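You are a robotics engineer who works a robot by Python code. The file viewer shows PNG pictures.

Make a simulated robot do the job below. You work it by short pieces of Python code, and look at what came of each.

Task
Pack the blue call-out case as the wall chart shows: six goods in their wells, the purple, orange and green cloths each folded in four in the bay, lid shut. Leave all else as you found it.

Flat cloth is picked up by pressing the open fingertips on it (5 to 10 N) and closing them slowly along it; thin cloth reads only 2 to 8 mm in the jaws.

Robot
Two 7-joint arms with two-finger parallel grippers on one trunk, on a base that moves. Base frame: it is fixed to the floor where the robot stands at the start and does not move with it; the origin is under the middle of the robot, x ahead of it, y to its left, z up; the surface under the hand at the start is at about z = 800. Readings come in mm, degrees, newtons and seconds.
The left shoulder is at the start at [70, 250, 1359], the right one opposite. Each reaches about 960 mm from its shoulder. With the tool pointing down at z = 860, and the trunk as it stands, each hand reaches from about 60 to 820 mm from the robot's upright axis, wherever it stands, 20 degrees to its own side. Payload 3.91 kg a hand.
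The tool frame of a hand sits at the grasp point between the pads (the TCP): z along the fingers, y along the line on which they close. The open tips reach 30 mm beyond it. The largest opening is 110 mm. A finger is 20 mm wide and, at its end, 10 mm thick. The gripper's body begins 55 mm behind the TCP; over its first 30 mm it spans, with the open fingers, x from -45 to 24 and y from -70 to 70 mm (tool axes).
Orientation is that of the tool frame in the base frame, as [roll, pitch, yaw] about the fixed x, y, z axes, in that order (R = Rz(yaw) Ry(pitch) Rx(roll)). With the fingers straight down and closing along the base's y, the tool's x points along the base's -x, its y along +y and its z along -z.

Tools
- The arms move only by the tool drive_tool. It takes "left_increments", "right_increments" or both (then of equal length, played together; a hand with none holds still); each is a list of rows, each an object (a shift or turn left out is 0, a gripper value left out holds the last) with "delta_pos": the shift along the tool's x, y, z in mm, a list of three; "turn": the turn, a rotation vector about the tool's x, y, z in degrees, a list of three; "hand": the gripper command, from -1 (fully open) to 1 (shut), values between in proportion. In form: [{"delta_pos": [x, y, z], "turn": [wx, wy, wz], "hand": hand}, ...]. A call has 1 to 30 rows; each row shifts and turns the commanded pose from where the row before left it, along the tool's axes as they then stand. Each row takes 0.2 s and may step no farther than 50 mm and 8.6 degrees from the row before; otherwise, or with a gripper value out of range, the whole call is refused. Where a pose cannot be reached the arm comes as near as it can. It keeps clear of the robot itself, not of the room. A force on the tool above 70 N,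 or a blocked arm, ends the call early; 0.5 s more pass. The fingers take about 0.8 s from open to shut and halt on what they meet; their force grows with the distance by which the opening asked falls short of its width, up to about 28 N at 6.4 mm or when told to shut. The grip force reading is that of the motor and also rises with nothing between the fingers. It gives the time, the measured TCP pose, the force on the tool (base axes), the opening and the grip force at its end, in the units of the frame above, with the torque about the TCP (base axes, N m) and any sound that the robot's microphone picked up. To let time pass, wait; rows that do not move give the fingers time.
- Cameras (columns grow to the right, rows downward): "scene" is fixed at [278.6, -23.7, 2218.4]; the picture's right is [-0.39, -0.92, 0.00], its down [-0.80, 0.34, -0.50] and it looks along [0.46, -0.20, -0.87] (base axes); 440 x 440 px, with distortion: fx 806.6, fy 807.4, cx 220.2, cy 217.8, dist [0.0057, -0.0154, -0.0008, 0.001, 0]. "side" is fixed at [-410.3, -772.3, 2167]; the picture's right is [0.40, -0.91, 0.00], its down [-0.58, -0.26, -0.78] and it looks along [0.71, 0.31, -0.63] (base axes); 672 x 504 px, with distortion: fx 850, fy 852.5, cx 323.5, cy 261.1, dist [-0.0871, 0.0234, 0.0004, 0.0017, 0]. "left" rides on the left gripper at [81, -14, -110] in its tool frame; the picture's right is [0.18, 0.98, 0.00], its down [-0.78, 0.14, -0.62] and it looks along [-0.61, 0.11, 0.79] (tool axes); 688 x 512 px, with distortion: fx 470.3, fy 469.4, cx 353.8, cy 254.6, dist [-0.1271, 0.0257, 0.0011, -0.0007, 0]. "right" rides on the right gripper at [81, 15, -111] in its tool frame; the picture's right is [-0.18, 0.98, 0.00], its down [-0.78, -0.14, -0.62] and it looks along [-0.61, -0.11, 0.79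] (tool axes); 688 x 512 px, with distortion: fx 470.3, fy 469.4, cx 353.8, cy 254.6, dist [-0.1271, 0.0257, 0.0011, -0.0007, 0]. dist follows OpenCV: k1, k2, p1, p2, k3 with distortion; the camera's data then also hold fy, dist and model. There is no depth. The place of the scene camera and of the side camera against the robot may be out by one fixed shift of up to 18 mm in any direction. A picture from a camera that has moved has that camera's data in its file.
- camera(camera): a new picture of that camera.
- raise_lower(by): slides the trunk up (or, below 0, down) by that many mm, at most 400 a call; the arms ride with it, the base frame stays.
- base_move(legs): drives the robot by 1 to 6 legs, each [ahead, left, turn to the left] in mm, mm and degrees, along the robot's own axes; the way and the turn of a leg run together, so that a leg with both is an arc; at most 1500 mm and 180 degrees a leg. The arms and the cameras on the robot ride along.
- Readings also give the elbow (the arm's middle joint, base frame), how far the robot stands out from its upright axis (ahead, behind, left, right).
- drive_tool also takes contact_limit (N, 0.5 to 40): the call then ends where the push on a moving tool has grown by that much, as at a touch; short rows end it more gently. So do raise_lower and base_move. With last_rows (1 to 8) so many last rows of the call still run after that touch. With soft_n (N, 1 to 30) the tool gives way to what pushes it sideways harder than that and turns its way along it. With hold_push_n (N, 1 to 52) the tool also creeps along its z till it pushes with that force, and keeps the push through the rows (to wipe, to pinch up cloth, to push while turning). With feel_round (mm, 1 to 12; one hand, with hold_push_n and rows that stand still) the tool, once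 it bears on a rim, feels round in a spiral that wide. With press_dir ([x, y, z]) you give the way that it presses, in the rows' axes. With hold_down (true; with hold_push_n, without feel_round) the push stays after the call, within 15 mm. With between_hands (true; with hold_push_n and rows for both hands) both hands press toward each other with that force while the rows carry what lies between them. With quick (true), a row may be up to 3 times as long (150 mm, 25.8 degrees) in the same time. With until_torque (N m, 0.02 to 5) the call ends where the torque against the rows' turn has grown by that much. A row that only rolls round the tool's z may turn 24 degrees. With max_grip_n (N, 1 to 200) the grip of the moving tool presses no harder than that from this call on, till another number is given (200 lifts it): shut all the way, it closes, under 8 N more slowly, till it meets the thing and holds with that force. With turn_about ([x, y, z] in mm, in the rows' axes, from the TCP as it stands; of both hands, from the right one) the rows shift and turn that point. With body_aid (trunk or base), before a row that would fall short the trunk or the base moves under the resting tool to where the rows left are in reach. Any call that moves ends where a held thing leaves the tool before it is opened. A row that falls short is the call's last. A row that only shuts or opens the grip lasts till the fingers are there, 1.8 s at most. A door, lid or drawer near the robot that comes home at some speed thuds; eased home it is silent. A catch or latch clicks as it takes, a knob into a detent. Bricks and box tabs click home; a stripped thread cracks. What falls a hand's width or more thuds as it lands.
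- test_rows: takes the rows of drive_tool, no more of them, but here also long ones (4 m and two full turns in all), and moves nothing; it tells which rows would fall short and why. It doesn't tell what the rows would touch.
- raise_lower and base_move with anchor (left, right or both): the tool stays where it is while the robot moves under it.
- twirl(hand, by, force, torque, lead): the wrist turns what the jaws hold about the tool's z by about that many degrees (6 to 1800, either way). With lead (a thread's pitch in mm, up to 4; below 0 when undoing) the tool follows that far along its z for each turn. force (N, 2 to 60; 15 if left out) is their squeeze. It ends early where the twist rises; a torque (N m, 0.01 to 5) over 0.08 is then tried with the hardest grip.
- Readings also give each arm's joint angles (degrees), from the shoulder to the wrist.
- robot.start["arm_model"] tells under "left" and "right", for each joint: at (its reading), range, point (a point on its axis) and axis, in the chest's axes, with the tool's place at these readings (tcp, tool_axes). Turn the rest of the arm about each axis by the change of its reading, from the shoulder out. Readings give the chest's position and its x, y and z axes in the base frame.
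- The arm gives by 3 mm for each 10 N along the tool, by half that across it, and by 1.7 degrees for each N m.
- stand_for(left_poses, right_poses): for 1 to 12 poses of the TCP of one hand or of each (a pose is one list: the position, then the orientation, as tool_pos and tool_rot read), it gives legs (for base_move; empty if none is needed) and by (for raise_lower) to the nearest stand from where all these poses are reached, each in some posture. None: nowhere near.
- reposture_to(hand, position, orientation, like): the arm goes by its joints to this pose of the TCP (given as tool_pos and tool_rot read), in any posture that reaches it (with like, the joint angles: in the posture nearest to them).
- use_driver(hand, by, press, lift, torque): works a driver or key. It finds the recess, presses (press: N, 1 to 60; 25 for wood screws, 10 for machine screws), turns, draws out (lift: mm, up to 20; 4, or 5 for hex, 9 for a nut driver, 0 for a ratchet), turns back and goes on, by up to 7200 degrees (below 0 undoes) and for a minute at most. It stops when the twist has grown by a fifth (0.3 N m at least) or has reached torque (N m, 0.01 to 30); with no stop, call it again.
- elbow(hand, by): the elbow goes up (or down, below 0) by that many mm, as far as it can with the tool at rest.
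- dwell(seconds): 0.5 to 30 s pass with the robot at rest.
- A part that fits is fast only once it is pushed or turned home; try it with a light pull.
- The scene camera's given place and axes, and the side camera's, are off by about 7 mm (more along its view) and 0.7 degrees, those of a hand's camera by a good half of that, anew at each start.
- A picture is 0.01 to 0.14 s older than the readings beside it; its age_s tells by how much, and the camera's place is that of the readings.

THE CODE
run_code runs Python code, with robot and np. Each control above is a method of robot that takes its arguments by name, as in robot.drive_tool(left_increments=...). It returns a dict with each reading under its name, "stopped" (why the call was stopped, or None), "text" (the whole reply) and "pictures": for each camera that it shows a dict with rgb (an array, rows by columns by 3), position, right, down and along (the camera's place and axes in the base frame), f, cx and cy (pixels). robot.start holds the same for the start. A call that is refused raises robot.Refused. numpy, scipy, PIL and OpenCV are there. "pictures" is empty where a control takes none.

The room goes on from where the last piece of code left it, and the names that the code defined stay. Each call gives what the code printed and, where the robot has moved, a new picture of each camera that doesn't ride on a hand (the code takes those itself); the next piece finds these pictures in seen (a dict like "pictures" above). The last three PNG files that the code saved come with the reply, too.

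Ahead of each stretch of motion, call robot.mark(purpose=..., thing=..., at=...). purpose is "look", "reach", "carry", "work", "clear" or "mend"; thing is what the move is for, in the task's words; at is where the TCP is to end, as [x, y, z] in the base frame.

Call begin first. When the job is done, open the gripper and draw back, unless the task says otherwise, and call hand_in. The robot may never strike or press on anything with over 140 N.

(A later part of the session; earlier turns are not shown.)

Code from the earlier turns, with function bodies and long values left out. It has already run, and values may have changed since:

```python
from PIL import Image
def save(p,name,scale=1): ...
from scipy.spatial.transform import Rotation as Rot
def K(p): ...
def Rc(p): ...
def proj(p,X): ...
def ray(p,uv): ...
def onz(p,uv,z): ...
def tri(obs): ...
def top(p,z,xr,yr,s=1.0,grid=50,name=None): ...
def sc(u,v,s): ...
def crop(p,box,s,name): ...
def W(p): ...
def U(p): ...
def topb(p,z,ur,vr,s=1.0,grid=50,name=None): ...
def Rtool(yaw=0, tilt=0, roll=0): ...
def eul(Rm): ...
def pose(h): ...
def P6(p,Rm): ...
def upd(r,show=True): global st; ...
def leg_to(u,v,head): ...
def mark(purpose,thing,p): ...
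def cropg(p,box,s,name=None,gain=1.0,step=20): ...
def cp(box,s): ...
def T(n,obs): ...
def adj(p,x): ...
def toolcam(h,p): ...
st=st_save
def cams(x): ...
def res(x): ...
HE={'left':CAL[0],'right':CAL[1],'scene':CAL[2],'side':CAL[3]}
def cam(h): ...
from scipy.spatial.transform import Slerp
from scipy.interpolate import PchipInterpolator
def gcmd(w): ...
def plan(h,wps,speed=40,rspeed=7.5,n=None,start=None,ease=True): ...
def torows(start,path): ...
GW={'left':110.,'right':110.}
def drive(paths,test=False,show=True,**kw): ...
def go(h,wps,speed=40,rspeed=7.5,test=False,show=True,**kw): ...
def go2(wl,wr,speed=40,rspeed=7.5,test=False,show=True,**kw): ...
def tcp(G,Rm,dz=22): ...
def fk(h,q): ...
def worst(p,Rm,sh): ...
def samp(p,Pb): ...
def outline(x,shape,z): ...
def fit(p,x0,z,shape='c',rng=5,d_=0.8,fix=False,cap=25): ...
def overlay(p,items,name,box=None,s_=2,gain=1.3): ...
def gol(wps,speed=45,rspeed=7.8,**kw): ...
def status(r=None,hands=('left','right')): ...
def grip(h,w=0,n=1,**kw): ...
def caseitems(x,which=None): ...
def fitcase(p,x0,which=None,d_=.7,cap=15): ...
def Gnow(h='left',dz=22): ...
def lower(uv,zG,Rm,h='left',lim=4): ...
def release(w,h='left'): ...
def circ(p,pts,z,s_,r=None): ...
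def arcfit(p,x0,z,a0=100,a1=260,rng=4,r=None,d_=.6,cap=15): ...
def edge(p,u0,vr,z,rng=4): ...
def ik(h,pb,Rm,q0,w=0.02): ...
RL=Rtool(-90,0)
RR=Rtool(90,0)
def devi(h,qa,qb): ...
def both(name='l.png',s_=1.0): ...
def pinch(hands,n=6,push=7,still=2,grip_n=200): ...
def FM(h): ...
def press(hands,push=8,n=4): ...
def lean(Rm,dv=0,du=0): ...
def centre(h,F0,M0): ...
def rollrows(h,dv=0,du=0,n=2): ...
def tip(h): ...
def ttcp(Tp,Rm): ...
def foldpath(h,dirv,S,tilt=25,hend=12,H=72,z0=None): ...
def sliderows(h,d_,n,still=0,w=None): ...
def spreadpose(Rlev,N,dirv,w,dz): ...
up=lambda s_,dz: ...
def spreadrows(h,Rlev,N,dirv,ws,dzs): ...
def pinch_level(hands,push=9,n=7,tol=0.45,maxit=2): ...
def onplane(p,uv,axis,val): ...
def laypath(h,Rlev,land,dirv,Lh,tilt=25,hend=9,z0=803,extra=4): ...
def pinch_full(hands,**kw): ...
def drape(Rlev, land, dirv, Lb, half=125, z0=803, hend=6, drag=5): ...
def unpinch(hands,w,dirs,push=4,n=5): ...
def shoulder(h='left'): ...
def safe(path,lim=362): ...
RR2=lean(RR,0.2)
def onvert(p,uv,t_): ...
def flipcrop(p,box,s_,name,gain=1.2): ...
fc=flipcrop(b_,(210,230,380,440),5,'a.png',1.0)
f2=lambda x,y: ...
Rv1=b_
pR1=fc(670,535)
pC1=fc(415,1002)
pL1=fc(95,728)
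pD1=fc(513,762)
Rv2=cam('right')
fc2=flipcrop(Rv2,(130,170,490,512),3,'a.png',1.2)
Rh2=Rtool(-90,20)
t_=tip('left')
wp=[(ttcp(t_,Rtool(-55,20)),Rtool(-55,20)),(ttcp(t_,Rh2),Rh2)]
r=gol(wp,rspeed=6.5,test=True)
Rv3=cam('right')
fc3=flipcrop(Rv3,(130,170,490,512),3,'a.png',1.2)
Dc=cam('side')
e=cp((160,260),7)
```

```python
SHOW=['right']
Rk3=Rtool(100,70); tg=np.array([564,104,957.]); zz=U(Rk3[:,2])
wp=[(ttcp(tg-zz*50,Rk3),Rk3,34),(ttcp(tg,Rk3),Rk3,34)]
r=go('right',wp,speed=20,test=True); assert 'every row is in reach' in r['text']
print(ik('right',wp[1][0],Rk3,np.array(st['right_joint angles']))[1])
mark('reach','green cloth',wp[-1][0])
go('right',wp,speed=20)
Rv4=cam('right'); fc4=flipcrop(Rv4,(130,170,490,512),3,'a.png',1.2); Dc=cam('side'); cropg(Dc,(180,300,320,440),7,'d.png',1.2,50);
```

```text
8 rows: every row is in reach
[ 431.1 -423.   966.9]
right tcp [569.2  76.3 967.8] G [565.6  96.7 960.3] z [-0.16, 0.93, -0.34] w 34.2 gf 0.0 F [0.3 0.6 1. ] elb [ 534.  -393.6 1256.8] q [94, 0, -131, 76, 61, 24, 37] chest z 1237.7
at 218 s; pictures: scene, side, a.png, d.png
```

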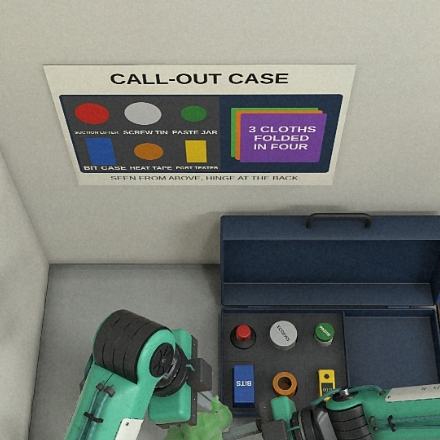

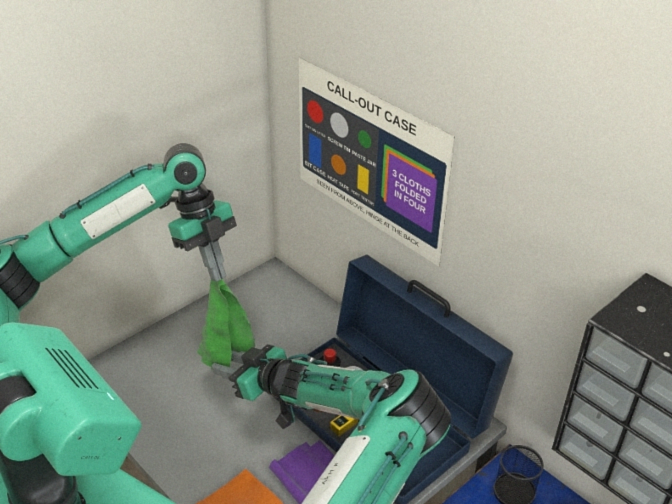

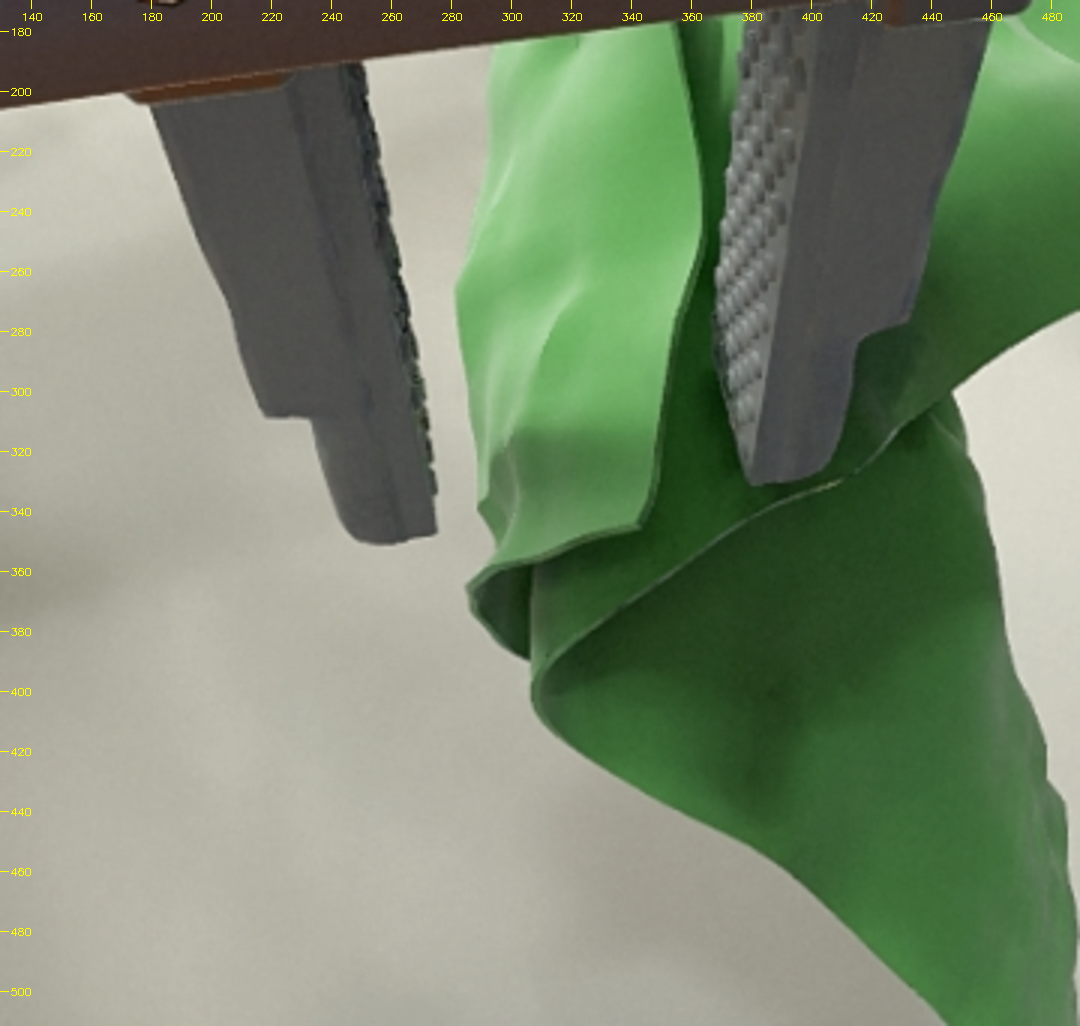

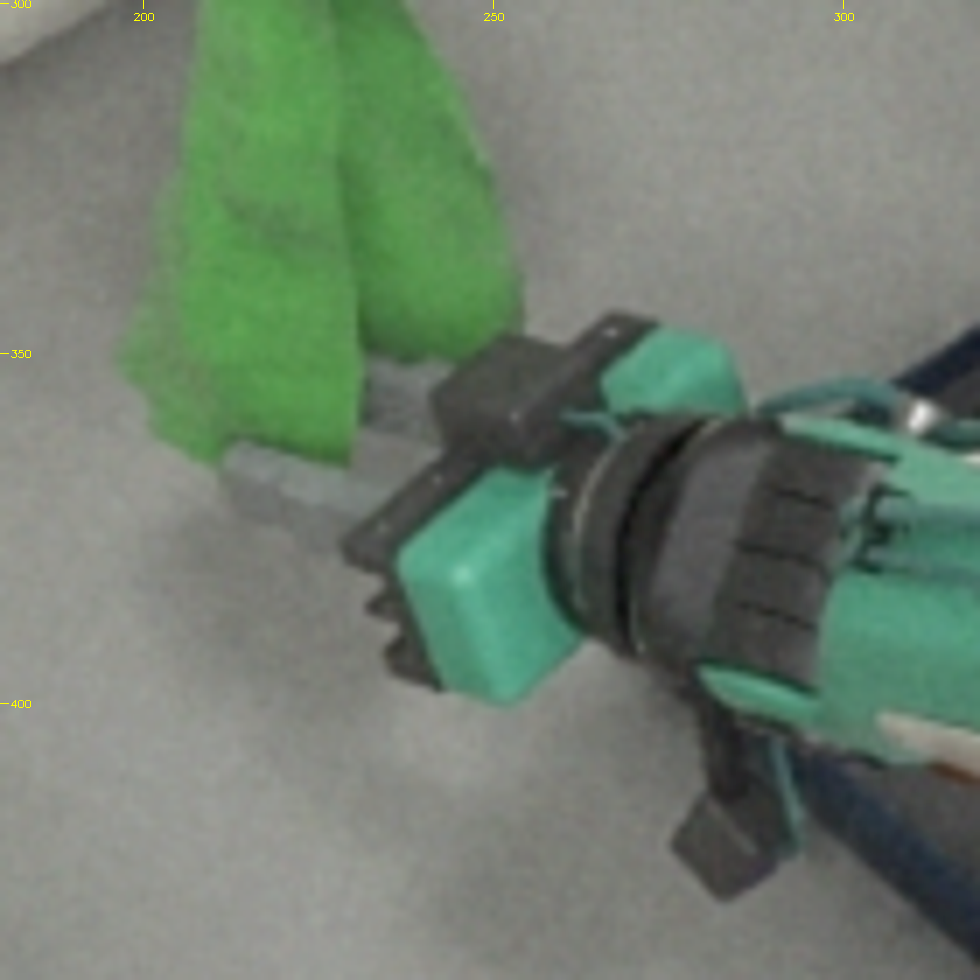

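```python
X=T('B',[(Rv3,fc3(566,457)),(Rv4,fc4(640,525))]); p,Rm=pose('right'); print('in tool',(W(X)-p)@Rm)
X2=T('B side',[(Rv4,fc4(640,525)),(adj(robot.camera(camera='side')['pictures']['side'],HE['side']),cp((180,300),7)(350,468))]); print('in tool',(W(X2)-p)@Rm)
```

```text
B [570.   85.1 944.7] [1.4, 1.4]
in tool [18.8 -2.4 16. ]
B side [573.7  90.4 945.9] [4.1, 4.1]
in tool [16.1 -6.9 19.9]
at 219 s; pictures: none, as the robot has not moved
```

```python
mark('work','green cloth',U(pose('right')[0]))
upd(robot.drive_tool(right_increments=[{'delta_pos':[2,0,7],'hand':gcmd(34)},{'hand':gcmd(22)},{'hand':gcmd(8)},{'hand':1.0}],max_grip_n=200)); GW['right']=0
Rv5=cam('right'); flipcrop(Rv5,(130,170,490,512),3,'a.png',1.2);
```

```text
right tcp [568.   81.6 963.8] G [564.5 101.9 956.3] z [-0.16, 0.93, -0.34] w 1.9 gf 27.8 F [0.4 0.8 1.3] elb [ 533.6 -389.4 1251.9] q [94, 0, -130, 75, 61, 23, 37] chest z 1237.7
at 220 s; pictures: scene, side, a.png
```

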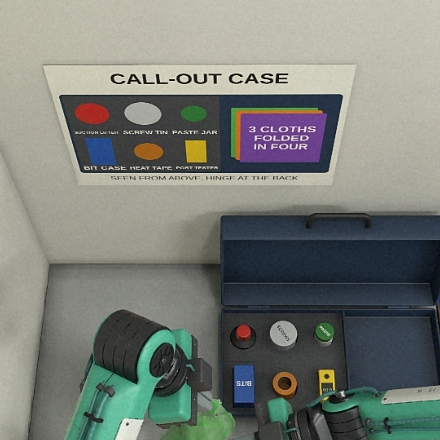

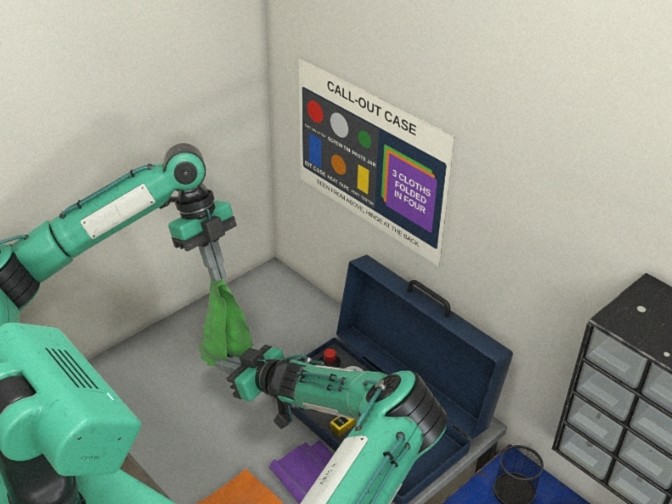

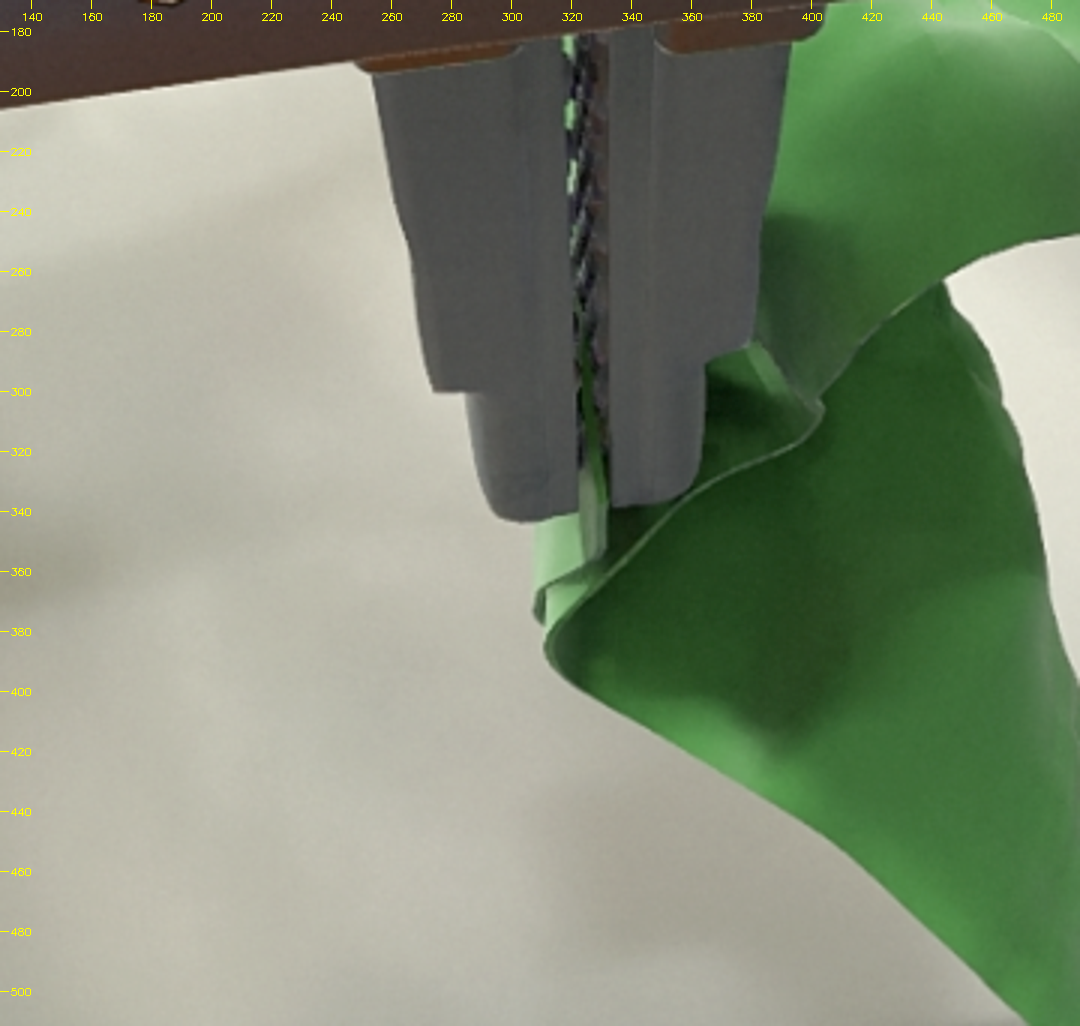

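```python
SHOW=['left','right']
tl=tip('left'); tr=tip('right'); m0=(tl+tr)/2; d0=(tl-tr); print(np.linalg.norm(d0)); d0/=np.linalg.norm(d0)
m1=np.array([545,102,1078.]); d1=np.array([.04,1,.015]); wl=[];wr=[]
for f in(.25,.5,.75,1):
    dd=d0*np.cos(f*np.pi/2)+d1*np.sin(f*np.pi/2); dd/=np.linalg.norm(dd); m=m0+(m1-m0)*f+[0,0,12*np.sin(f*np.pi)]
    Ra_=Rtool(-90,20*(1-f)); Rb2=Rtool(100-10*f,70*(1-f)+8*f)
    wl.append((ttcp(m+dd*100,Ra_),Ra_)); wr.append((ttcp(m-dd*100,Rb2),Rb2))
def plan2(wl,wr,n):
    # both hands on the same timing: n rows, waypoints evenly spaced in time
    out={}
    for h,wp in(('left',wl),('right',wr)):
        p0,Ra=pose(h); P=np.array([U(p0)]+[w[0] for w in wp]); Rs=Rot.from_matrix(np.array([Ra]+[w[1] for w in wp])); t=np.arange(len(P))
        Wd=[GW[h]]+[(w[2] if len(w)>2 else GW[h]) for w in wp]
        v=np.ones(n); v[0]=.5; v[-1]=.35; v[-2]=.75; tt=np.clip(np.cumsum(v)/v.sum()*t[-1],0,t[-1]); f=PchipInterpolator(t,P); sl=Slerp(t,Rs)
        out[h]=[(W(f(x)),sl(x).as_matrix(),float(np.interp(x,t,Wd))) for x in tt]
    return out
pp=plan2(wl,wr,14); r=drive(pp,test=True); print(safe(pp['left']))
q=np.array(st['right_joint angles'])
for p_,R_,_ in pp['right']:
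    q,el,e_=ik('right',U(p_),R_,q); print(q.round(),el.round(),round(e_,1))
```

```text
205.8399252948642
14 rows: every row is in reach
max reach 615 worst elbow v 340
True
[  96.   -0. -132.   76.   61.   22.   39.] [ 533. -385. 1267.] 0.0
[ 101.   -1. -135.   80.   62.   19.   43.] [ 529. -384. 1301.] 0.0
[ 106.   -2. -138.   83.   62.   18.   47.] [ 519. -377. 1337.] 0.0
[ 112.   -5. -142.   86.   62.   17.   53.] [ 502. -363. 1373.] 0.0
[ 118.   -8. -146.   88.   61.   19.   60.] [ 478. -344. 1409.] 0.0
[ 122.   -9. -147.   89.   50.   18.   75.] [ 464. -340. 1430.] 0.0
[ 125.  -10. -147.   90.   34.   18.   92.] [ 450. -337. 1448.] 0.0
[ 128.  -11. -147.   90.   21.   20.  108.] [ 436. -332. 1463.] 0.0
[ 130.  -13. -147.   89.   11.   24.  120.] [ 422. -327. 1476.] 0.0
[ 133.  -14. -147.   88.    4.   29.  129.] [ 408. -319. 1486.] 0.0
[ 134.  -16. -147.   86.   -0.   34.  136.] [ 396. -310. 1492.] 0.0
[ 136.  -18. -147.   83.   -4.   40.  141.] [ 385. -301. 1495.] 0.0
[ 136.  -19. -147.   81.   -5.   45.  144.] [ 377. -294. 1496.] 0.0
[ 136.  -20. -147.   80.   -6.   47.  145.] [ 374. -291. 1496.] 0.0
at 221 s; pictures: scene, side
```

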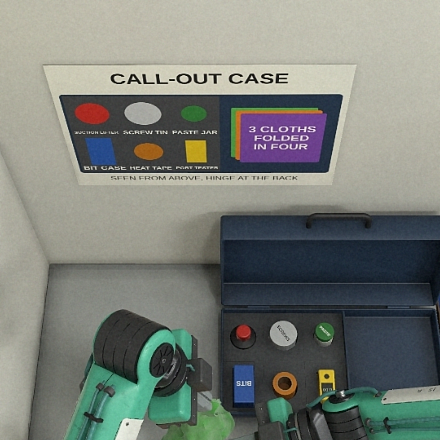

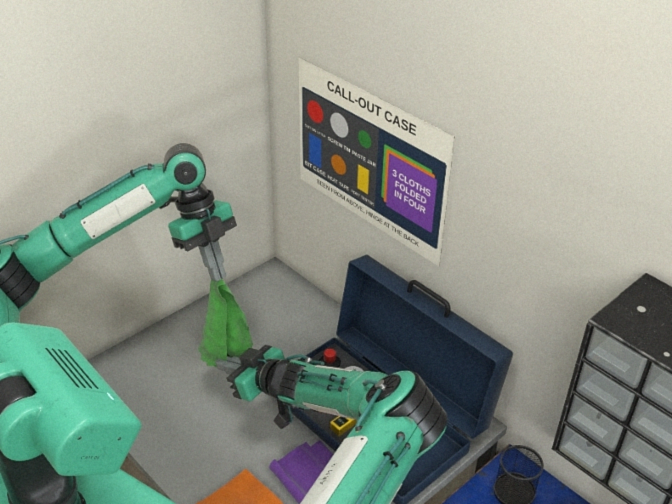

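```python
Ca=np.array(st['chest axes']).T; cpz=np.array(st['chest position']); q0=np.array(st['right_joint angles'])
Rm1=Rtool(85,35); p1=ttcp((552,50,1005),Rm1)
q1,el,e_=ik('right',p1,Rm1,np.array([72,-2,-88,80,65,-45,12.])); print(q1,el,e_)
off=None
for t in np.linspace(0,1,9):
    p,R_,pts=fk('right',q0+t*(q1-q0)); tp=U(Ca@(p+30*R_[:,2])+cpz)
    if off is None: off=tr-tp
    print((tp+off).round(),'span',np.linalg.norm(tp+off-tl).round(),'elb',U(Ca@pts[3]+cpz).round())
```

```text
[ 80.2   9.3 -85.4  88.6  74.7 -57.9   9.6] [ 541.6 -446.  1172.6] 0.001980099786217721
[563. 109. 954.] span 206.0 elb [ 533. -384. 1252.]
[567. 119. 955.] span 204.0 elb [ 536. -391. 1242.]
[569. 124. 958.] span 201.0 elb [ 538. -398. 1231.]
[570. 123. 962.] span 197.0 elb [ 539. -405. 1221.]
[569. 117. 967.] span 192.0 elb [ 540. -413. 1211.]
[568. 107. 973.] span 186.0 elb [ 541. -421. 1202.]
[564.  92. 982.] span 179.0 elb [ 542. -429. 1192.]
[560.  73. 992.] span 174.0 elb [ 542. -437. 1182.]
[ 556.   49. 1004.] span 171.0 elb [ 542. -446. 1173.]
at 221 s; pictures: none, as the robot has not moved
```

```python
mark('work','green cloth',(541,2,1106))
r=upd(robot.reposture_to(hand='right',position=[float(x) for x in W(p1)],orientation=[float(x) for x in eul(Rm1)],like=[float(x) for x in q1]))
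tl=tip('left'); tr=tip('right')
wl=[(ttcp((572,158,1125),Rtool(-90,10)),Rtool(-90,10)),(ttcp((549,202,1079),RL),RL)]
wr=[(ttcp((546,20,1045),Rtool(88,20)),Rtool(88,20)),(ttcp((541,2,1076),Rtool(90,6)),Rtool(90,6))]
pp=plan2(wl,wr,8); r=drive(pp,test=True); assert 'every row is in reach' in r['text'] and safe(pp['left']) and st['right_joint angles'][5]<0
print([round(np.linalg.norm(a[0]+30*a[1][:,2]-b[0]-30*b[1][:,2])) for a,b in zip(pp['left'],pp['right'])])
drive(pp)
a_,b_=both('l.png',1.2); Dc=cam('side'); cropg(Dc,(110,270,330,490),5,'d.png',1.2,50);
```

```text
left tcp [ 590.5  124.2 1185.6] G [ 590.6  116.7 1164.9] z [0.0, -0.34, -0.94] w 1.9 gf 27.9 F [ 0.7  0.2 -0.2] elb [ 263.7  301.3 1223.1] q [85, 42, -62, 82, 101, -104, -61] chest z 1239.5
right tcp [ 550.6   32.4 1029.8] G [ 551.6   45.  1011.8] z [0.05, 0.57, -0.82] w 1.9 gf 28.4 F [0.3 1.1 0.8] elb [ 540.4 -448.4 1165. ] q [79, 9, -84, 89, 73, -60, 10] chest z 1239.5
8 rows: every row is in reach
max reach 611 worst elbow v 339
[165, 159, 159, 163, 171, 183, 195, 200]
left tcp [ 548.8  198.1 1109.7] G [ 548.8  198.  1087.7] z [-0.0, -0.01, -1.0] w 1.9 gf 27.8 F [  0.5 -12.    1.6] elb [ 211.9  333.6 1216.3] q [84, 50, -71, 92, 86, -104, -65] chest z 1239.5
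right tcp [ 539.8    2.9 1105.8] G [ 539.8    5.3 1083.9] z [-0.0, 0.11, -0.99] w 1.9 gf 27.7 F [ 0.5 12.  -0.8] elb [ 533.9 -390.1 1259.9] q [93, 1, -85, 79, 91, -89, 3] chest z 1239.5
at 226 s; pictures: scene, side, l.png, d.png
```

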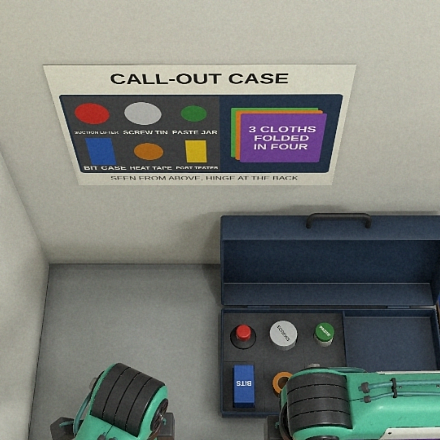

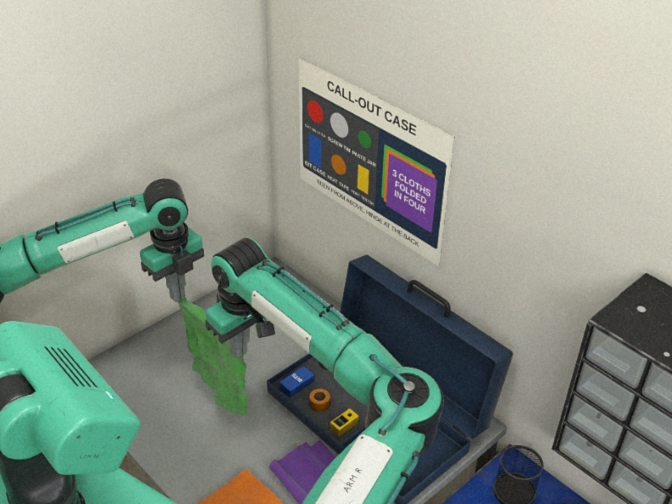

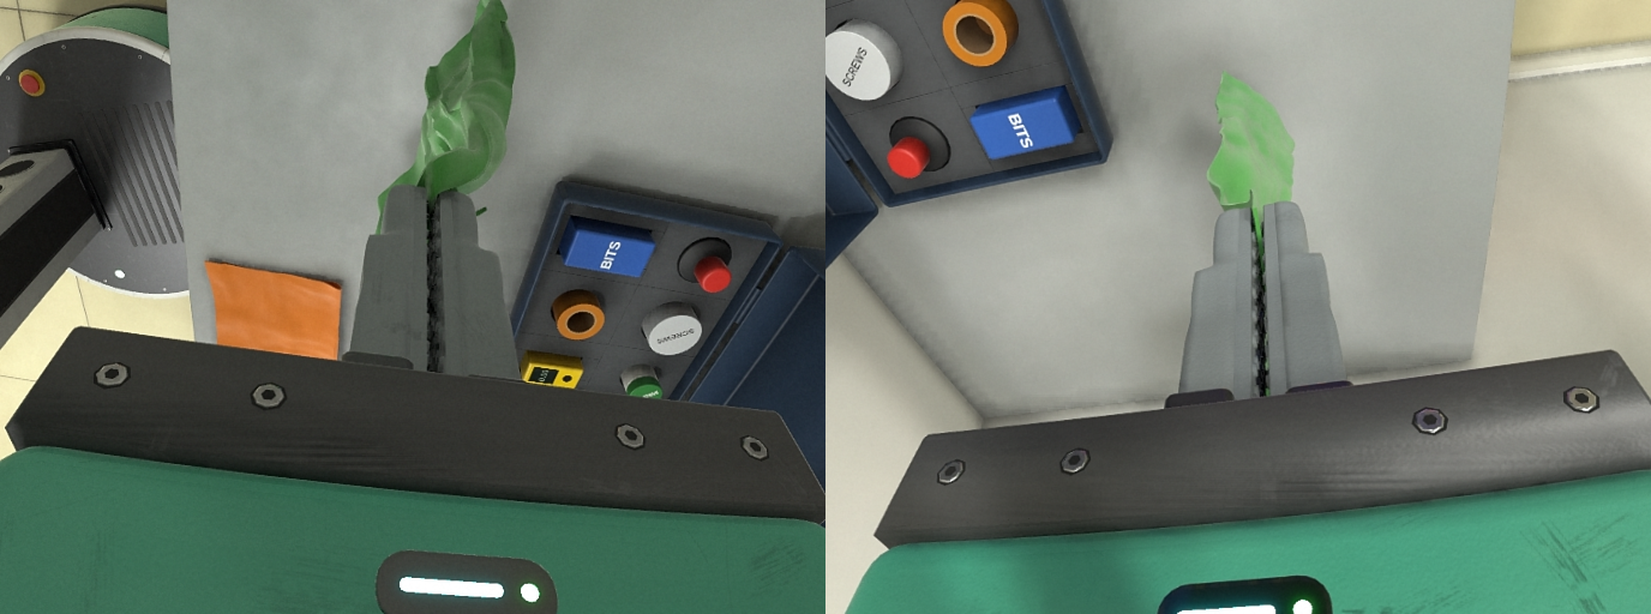

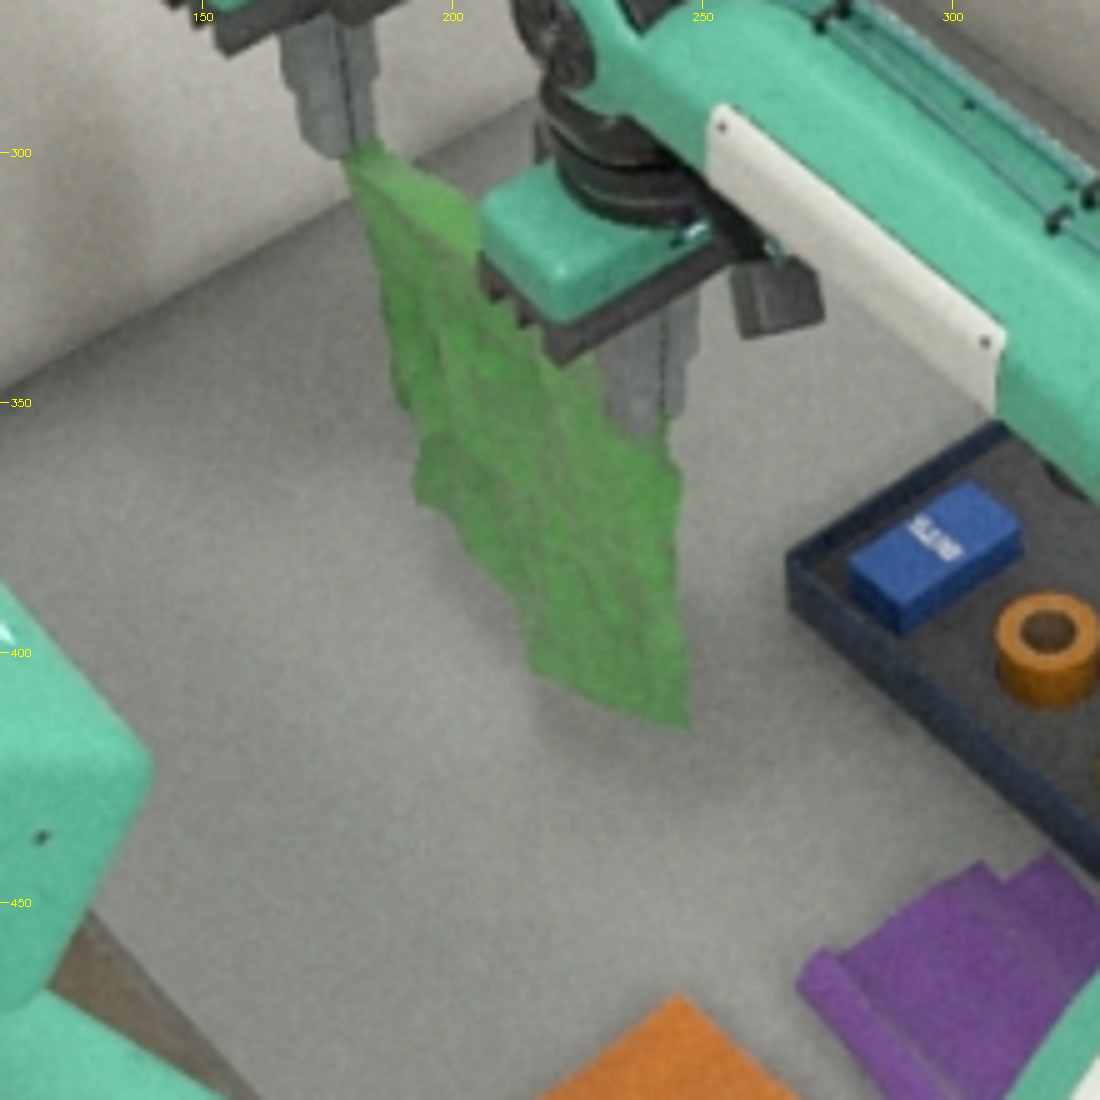

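```python
e=cp((110,270),5); print([onplane(Dc,e(*x),0,548) for x in[(688,728),(532,668),(418,497)]])
def RLy(y,ln): return lean(Rtool(y,0),ln)
pts=[(470,1060,12,-80),(402,1036,22,-65),(470,965,22,-45),(560,880,20,-25),(636,815,14,-15)]
wl=[(ttcp((u+6,196,z+2),RLy(y,ln)),RLy(y,ln)) for u,z,ln,y in pts]
wr=[(ttcp((u-2,12,z),lean(RR,ln)),lean(RR,ln)) for u,z,ln,y in pts]
pp=plan2(wl,wr,24); r=drive(pp,test=True); print(safe(pp['left']))
```

```text
[array([548. ,   2.4, 902.1]), array([548. , 109.1, 845.5]), array([548. , 180.9, 889.7])]
24 rows: every row is in reach
max reach 732 worst elbow v 362
False
at 228 s; pictures: scene, side
```

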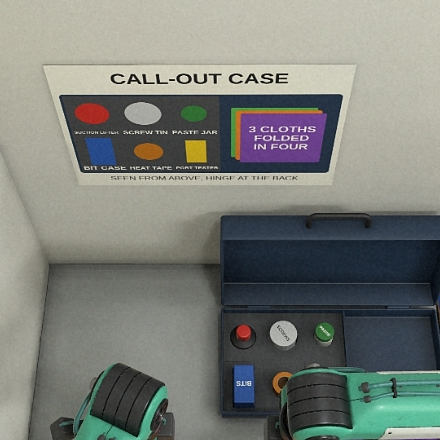

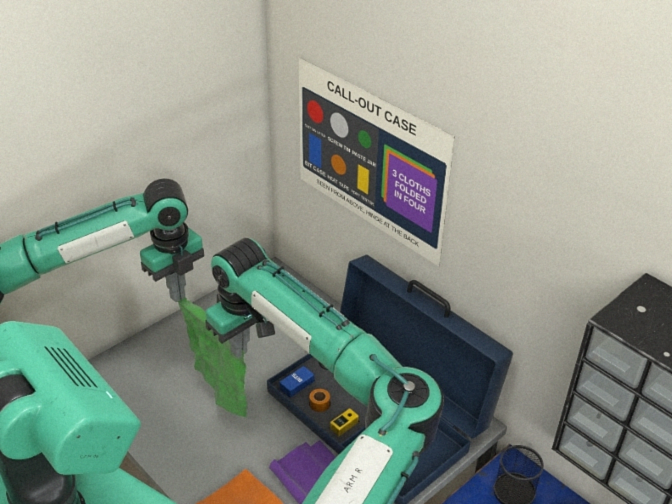

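```python
wl=[(ttcp((u+6,186,z+2),RLy(y,ln)),RLy(y,ln)) for u,z,ln,y in pts]
wr=[(ttcp((u-2,2,z),lean(RR,ln)),lean(RR,ln)) for u,z,ln,y in pts]
pp=plan2(wl,wr,24); r=drive(pp,test=True); assert 'every row is in reach' in r['text'] and safe(pp['left'])
mark('work','green cloth',wr[-1][0])
drive(pp)
a_,b_=both('l.png',1.2); Dc=cam('side'); cropg(Dc,(90,320,310,504),5,'d.png',1.2,50);
```

```text
24 rows: every row is in reach
max reach 730 worst elbow v 360
left tcp [649.4 192.2 845.7] G [644.1 192.4 824.3] z [-0.24, 0.01, -0.97] w 1.9 gf 28.0 F [ 0.6 -3.2  0. ] elb [ 337.8  212.3 1144.3] q [75, 25, -95, 45, 89, -86, -8] chest z 1239.1
right tcp [643.2  -2.6 843.9] G [637.7  -2.7 822.6] z [-0.25, -0.0, -0.97] w 1.9 gf 28.1 F [-0.4  2.4  0.1] elb [ 468.1 -290.3 1123.9] q [72, -16, -91, 24, 90, -84, -36] chest z 1239.1
at 233 s; pictures: scene, side, l.png, d.png
```

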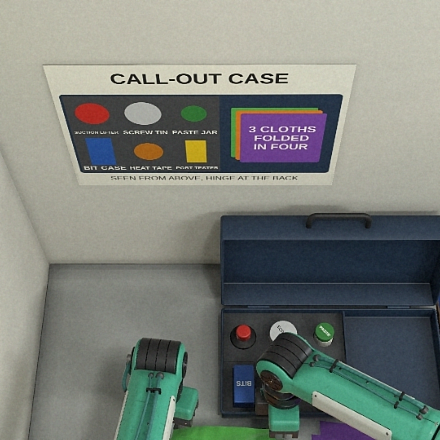

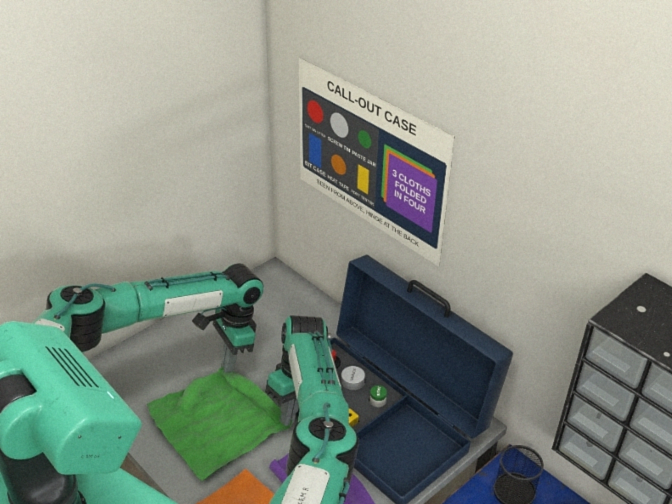

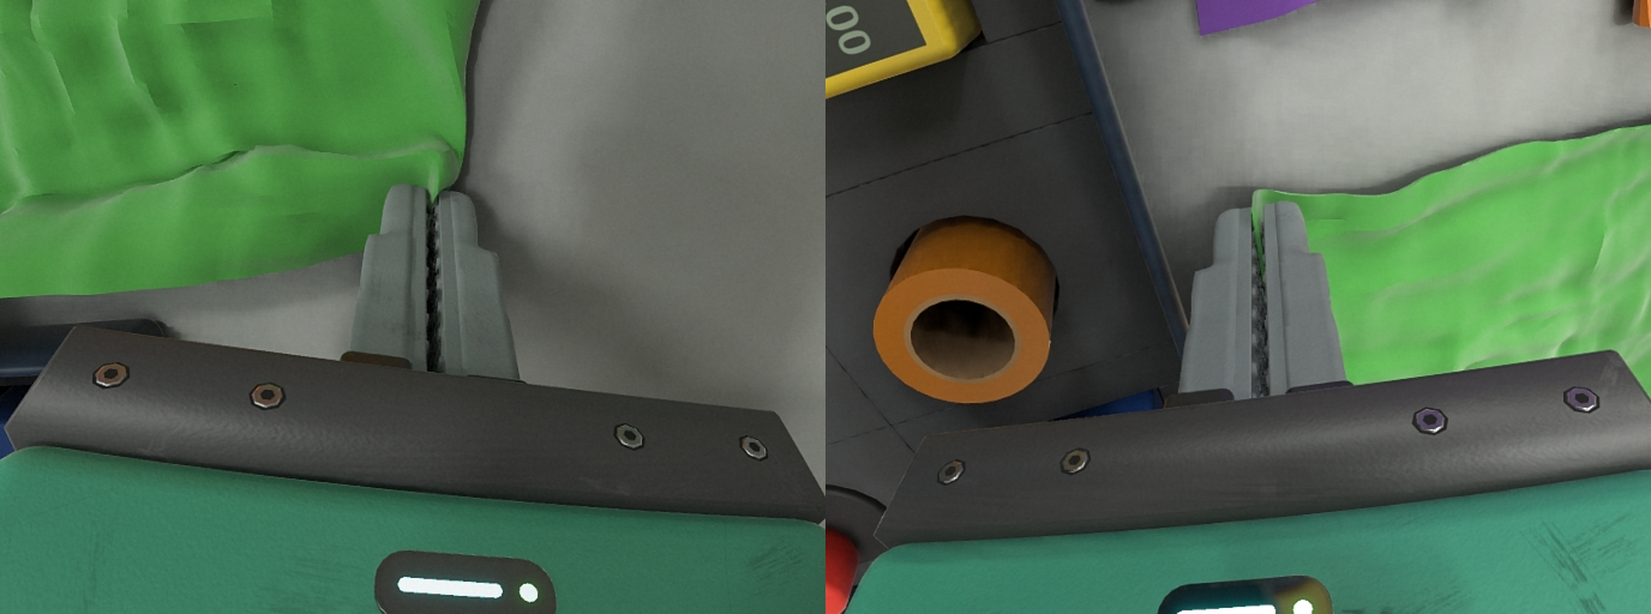

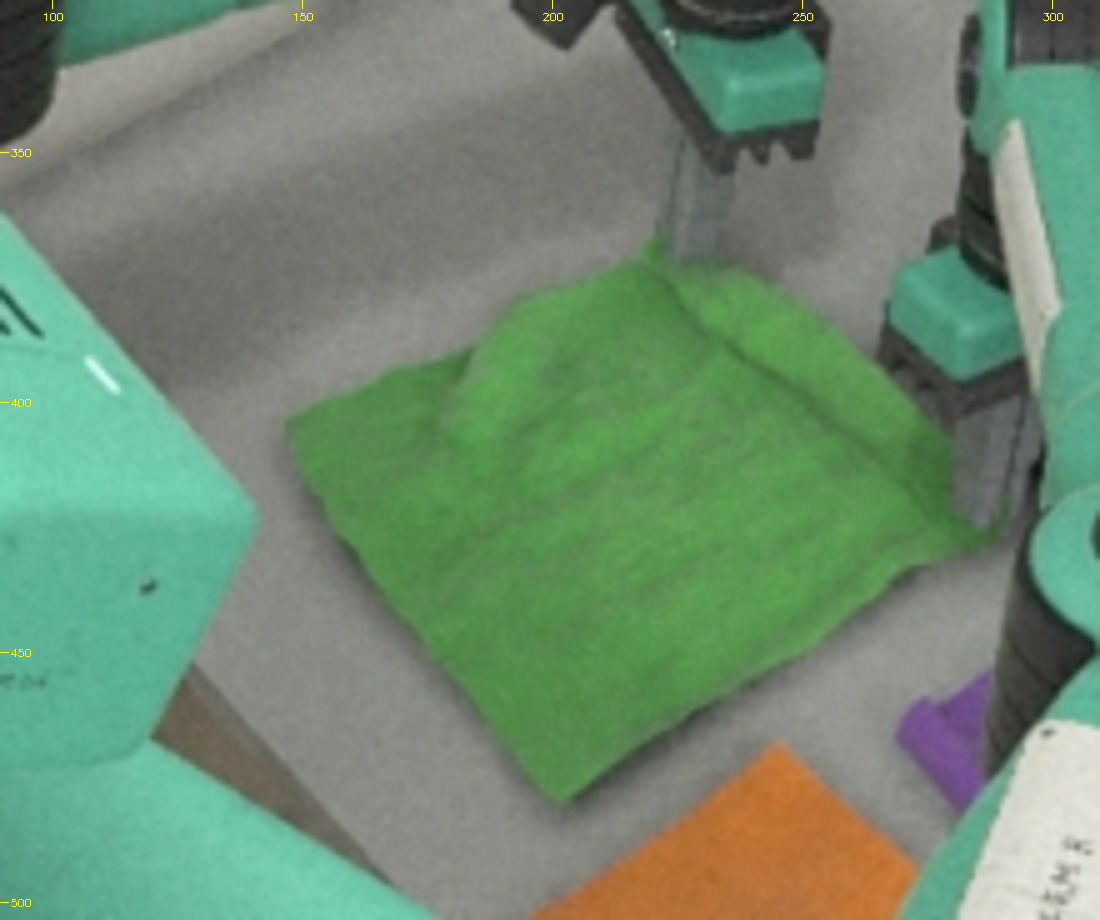

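```python
mark('clear','green cloth',(520,5,890))
tl=tip('left'); tr=tip('right'); Rl_=Rtool(-15,0); Rb2=pose('right')[1]
go2([(ttcp((tl[0],tl[1],806),Rl_),Rl_,0)],[(ttcp(tr+[0,1,-2],Rb2),Rb2,0),(ttcp(tr+[1,1,0],Rb2),Rb2,16),(ttcp(tr+[-2,1,30],Rb2),Rb2,18)],speed=12,rspeed=5,show=False)
unpinch(['left'],26,{'left':U(Rl_[:,1])[:2]})
mark('reach','green cloth',(520,5,890))
tl=tip('left')
wl=[(ttcp(tl+[-2,0,30],Rl_),Rl_,28),(ttcp((535,195,866),RL),RL,30)]
wr=[(ttcp((525,2,864),RR),RR,30)]
r=go2(wl,wr,speed=35,test=True); assert 'every row is in reach' in r['text'] and safe(plan('left',wl))
go2(wl,wr,speed=35)
a_,b_=both('l.png',1.2)
Image.fromarray(np.hstack([topb(p,805,(360,700),(-80,290),2,50) for p in(a_,b_)])).save('t.png')
```

```text
left tcp [645.8 205.  834.5] G [645.7 205.  812.5] z [-0.0, 0.0, -1.0] w 26.2 gf 0.1 F [-0.2 -0.8  3.7] elb [ 294.3  259.9 1140. ] q [73, 34, -93, 59, 84, -73, -2] chest z 1239.0
right tcp [639.8  -2.8 873.7] G [634.4  -2.9 852.4] z [-0.25, -0.01, -0.97] w 16.6 gf 0.1 F [ 0.1 -0.6  0.5] elb [ 484.1 -307.2 1138.9] q [75, -13, -92, 32, 93, -86, -31] chest z 1239.0
13 rows: every row is in reach
max reach 685 worst elbow v 336
left tcp [534.1 194.9 894.7] G [534.2 194.8 872.7] z [0.01, -0.01, -1.0] w 29.4 gf 0.2 F [ 0.1 -0.3  0.1] elb [ 200.4  335.  1183. ] q [78, 52, -95, 91, 82, -75, -63] chest z 1239.6
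right tcp [525.    1.7 893.7] G [525.1   1.7 871.7] z [0.0, -0.0, -1.0] w 30.7 gf 0.0 F [ 0.2 -0.1  0.5] elb [ 516.5 -365.1 1158. ] q [78, -4, -98, 73, 81, -79, 3] chest z 1239.6
at 241 s; pictures: scene, side, l.png, t.png
```

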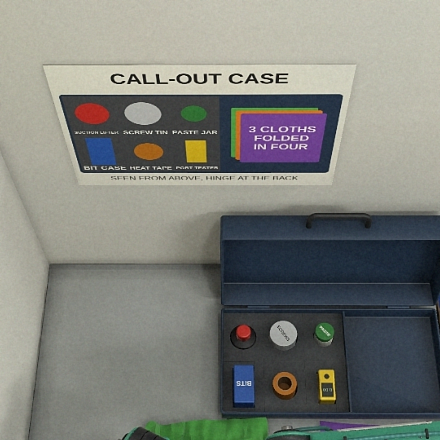

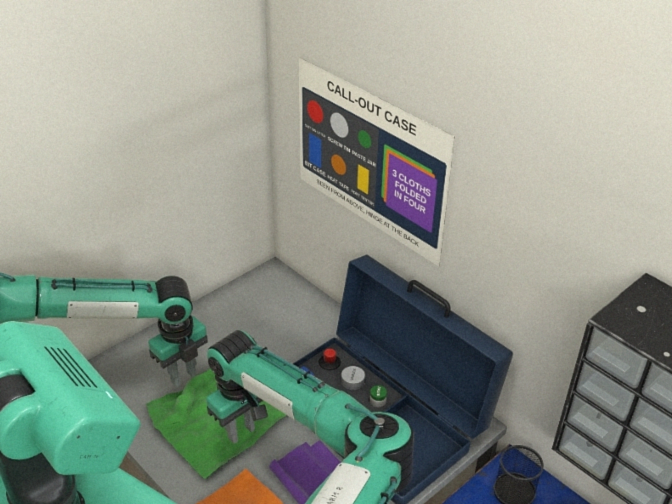

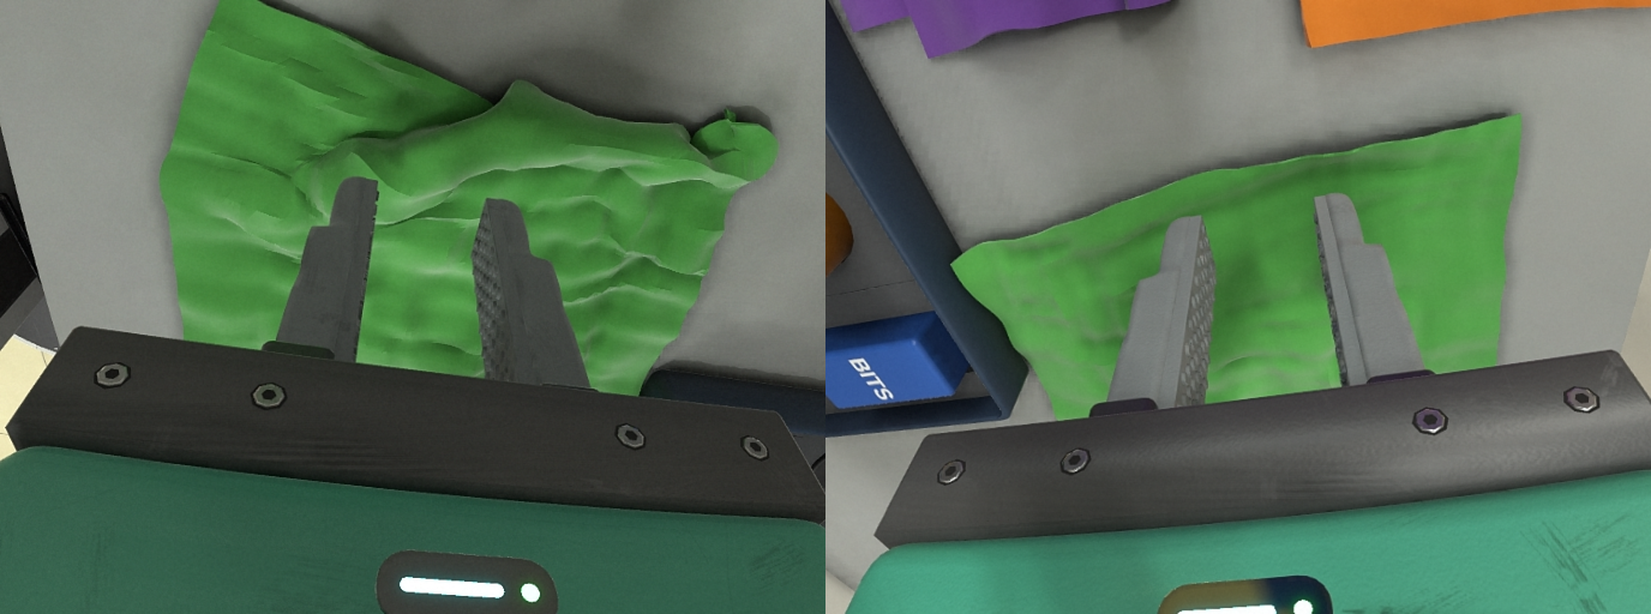

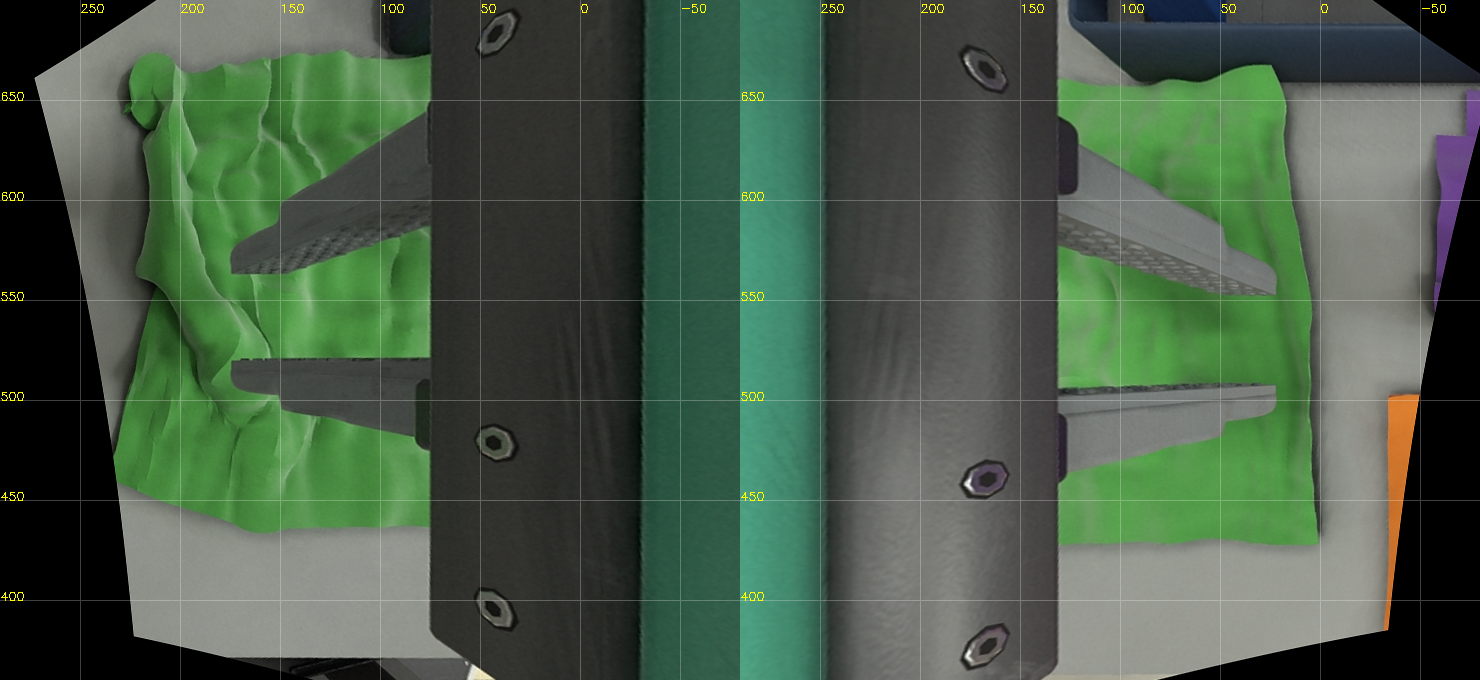

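```python
RLg=Rtool(-105,0)
mark('reach','green cloth',(452,28,834))
wl=[(ttcp((474,200,845),RLg),RLg,28)]; wr=[(ttcp((453,27,843),RR2),RR2,28)]
r=go2(wl,wr,speed=25,test=True); assert 'every row is in reach' in r['text'] and safe(plan('left',wl))
go2(wl,wr,speed=25)
a_,b_=both('l.png',1.2)
Image.fromarray(np.hstack([topb(p,805,(390,640),(-40,290),2.4,20) for p in(a_,b_)])).save('t.png')
```

```text
5 rows: every row is in reach
max reach 563 worst elbow v 357
left tcp [474.3 200.2 875. ] G [474.2 200.2 853. ] z [-0.0, 0.0, -1.0] w 29.4 gf 0.0 F [0.1 0.  0.3] elb [ 155.3  353.7 1181.1] q [76, 58, -97, 100, 78, -73, -75] chest z 1239.1
right tcp [452.8  27.  873.1] G [452.6  27.  851.1] z [-0.01, -0.0, -1.0] w 27.8 gf 0.1 F [0.2 0.1 0.3] elb [ 499.1 -334.3 1142. ] q [76, -8, -100, 76, 79, -79, 11] chest z 1239.1
at 242 s; pictures: scene, side, l.png, t.png
```

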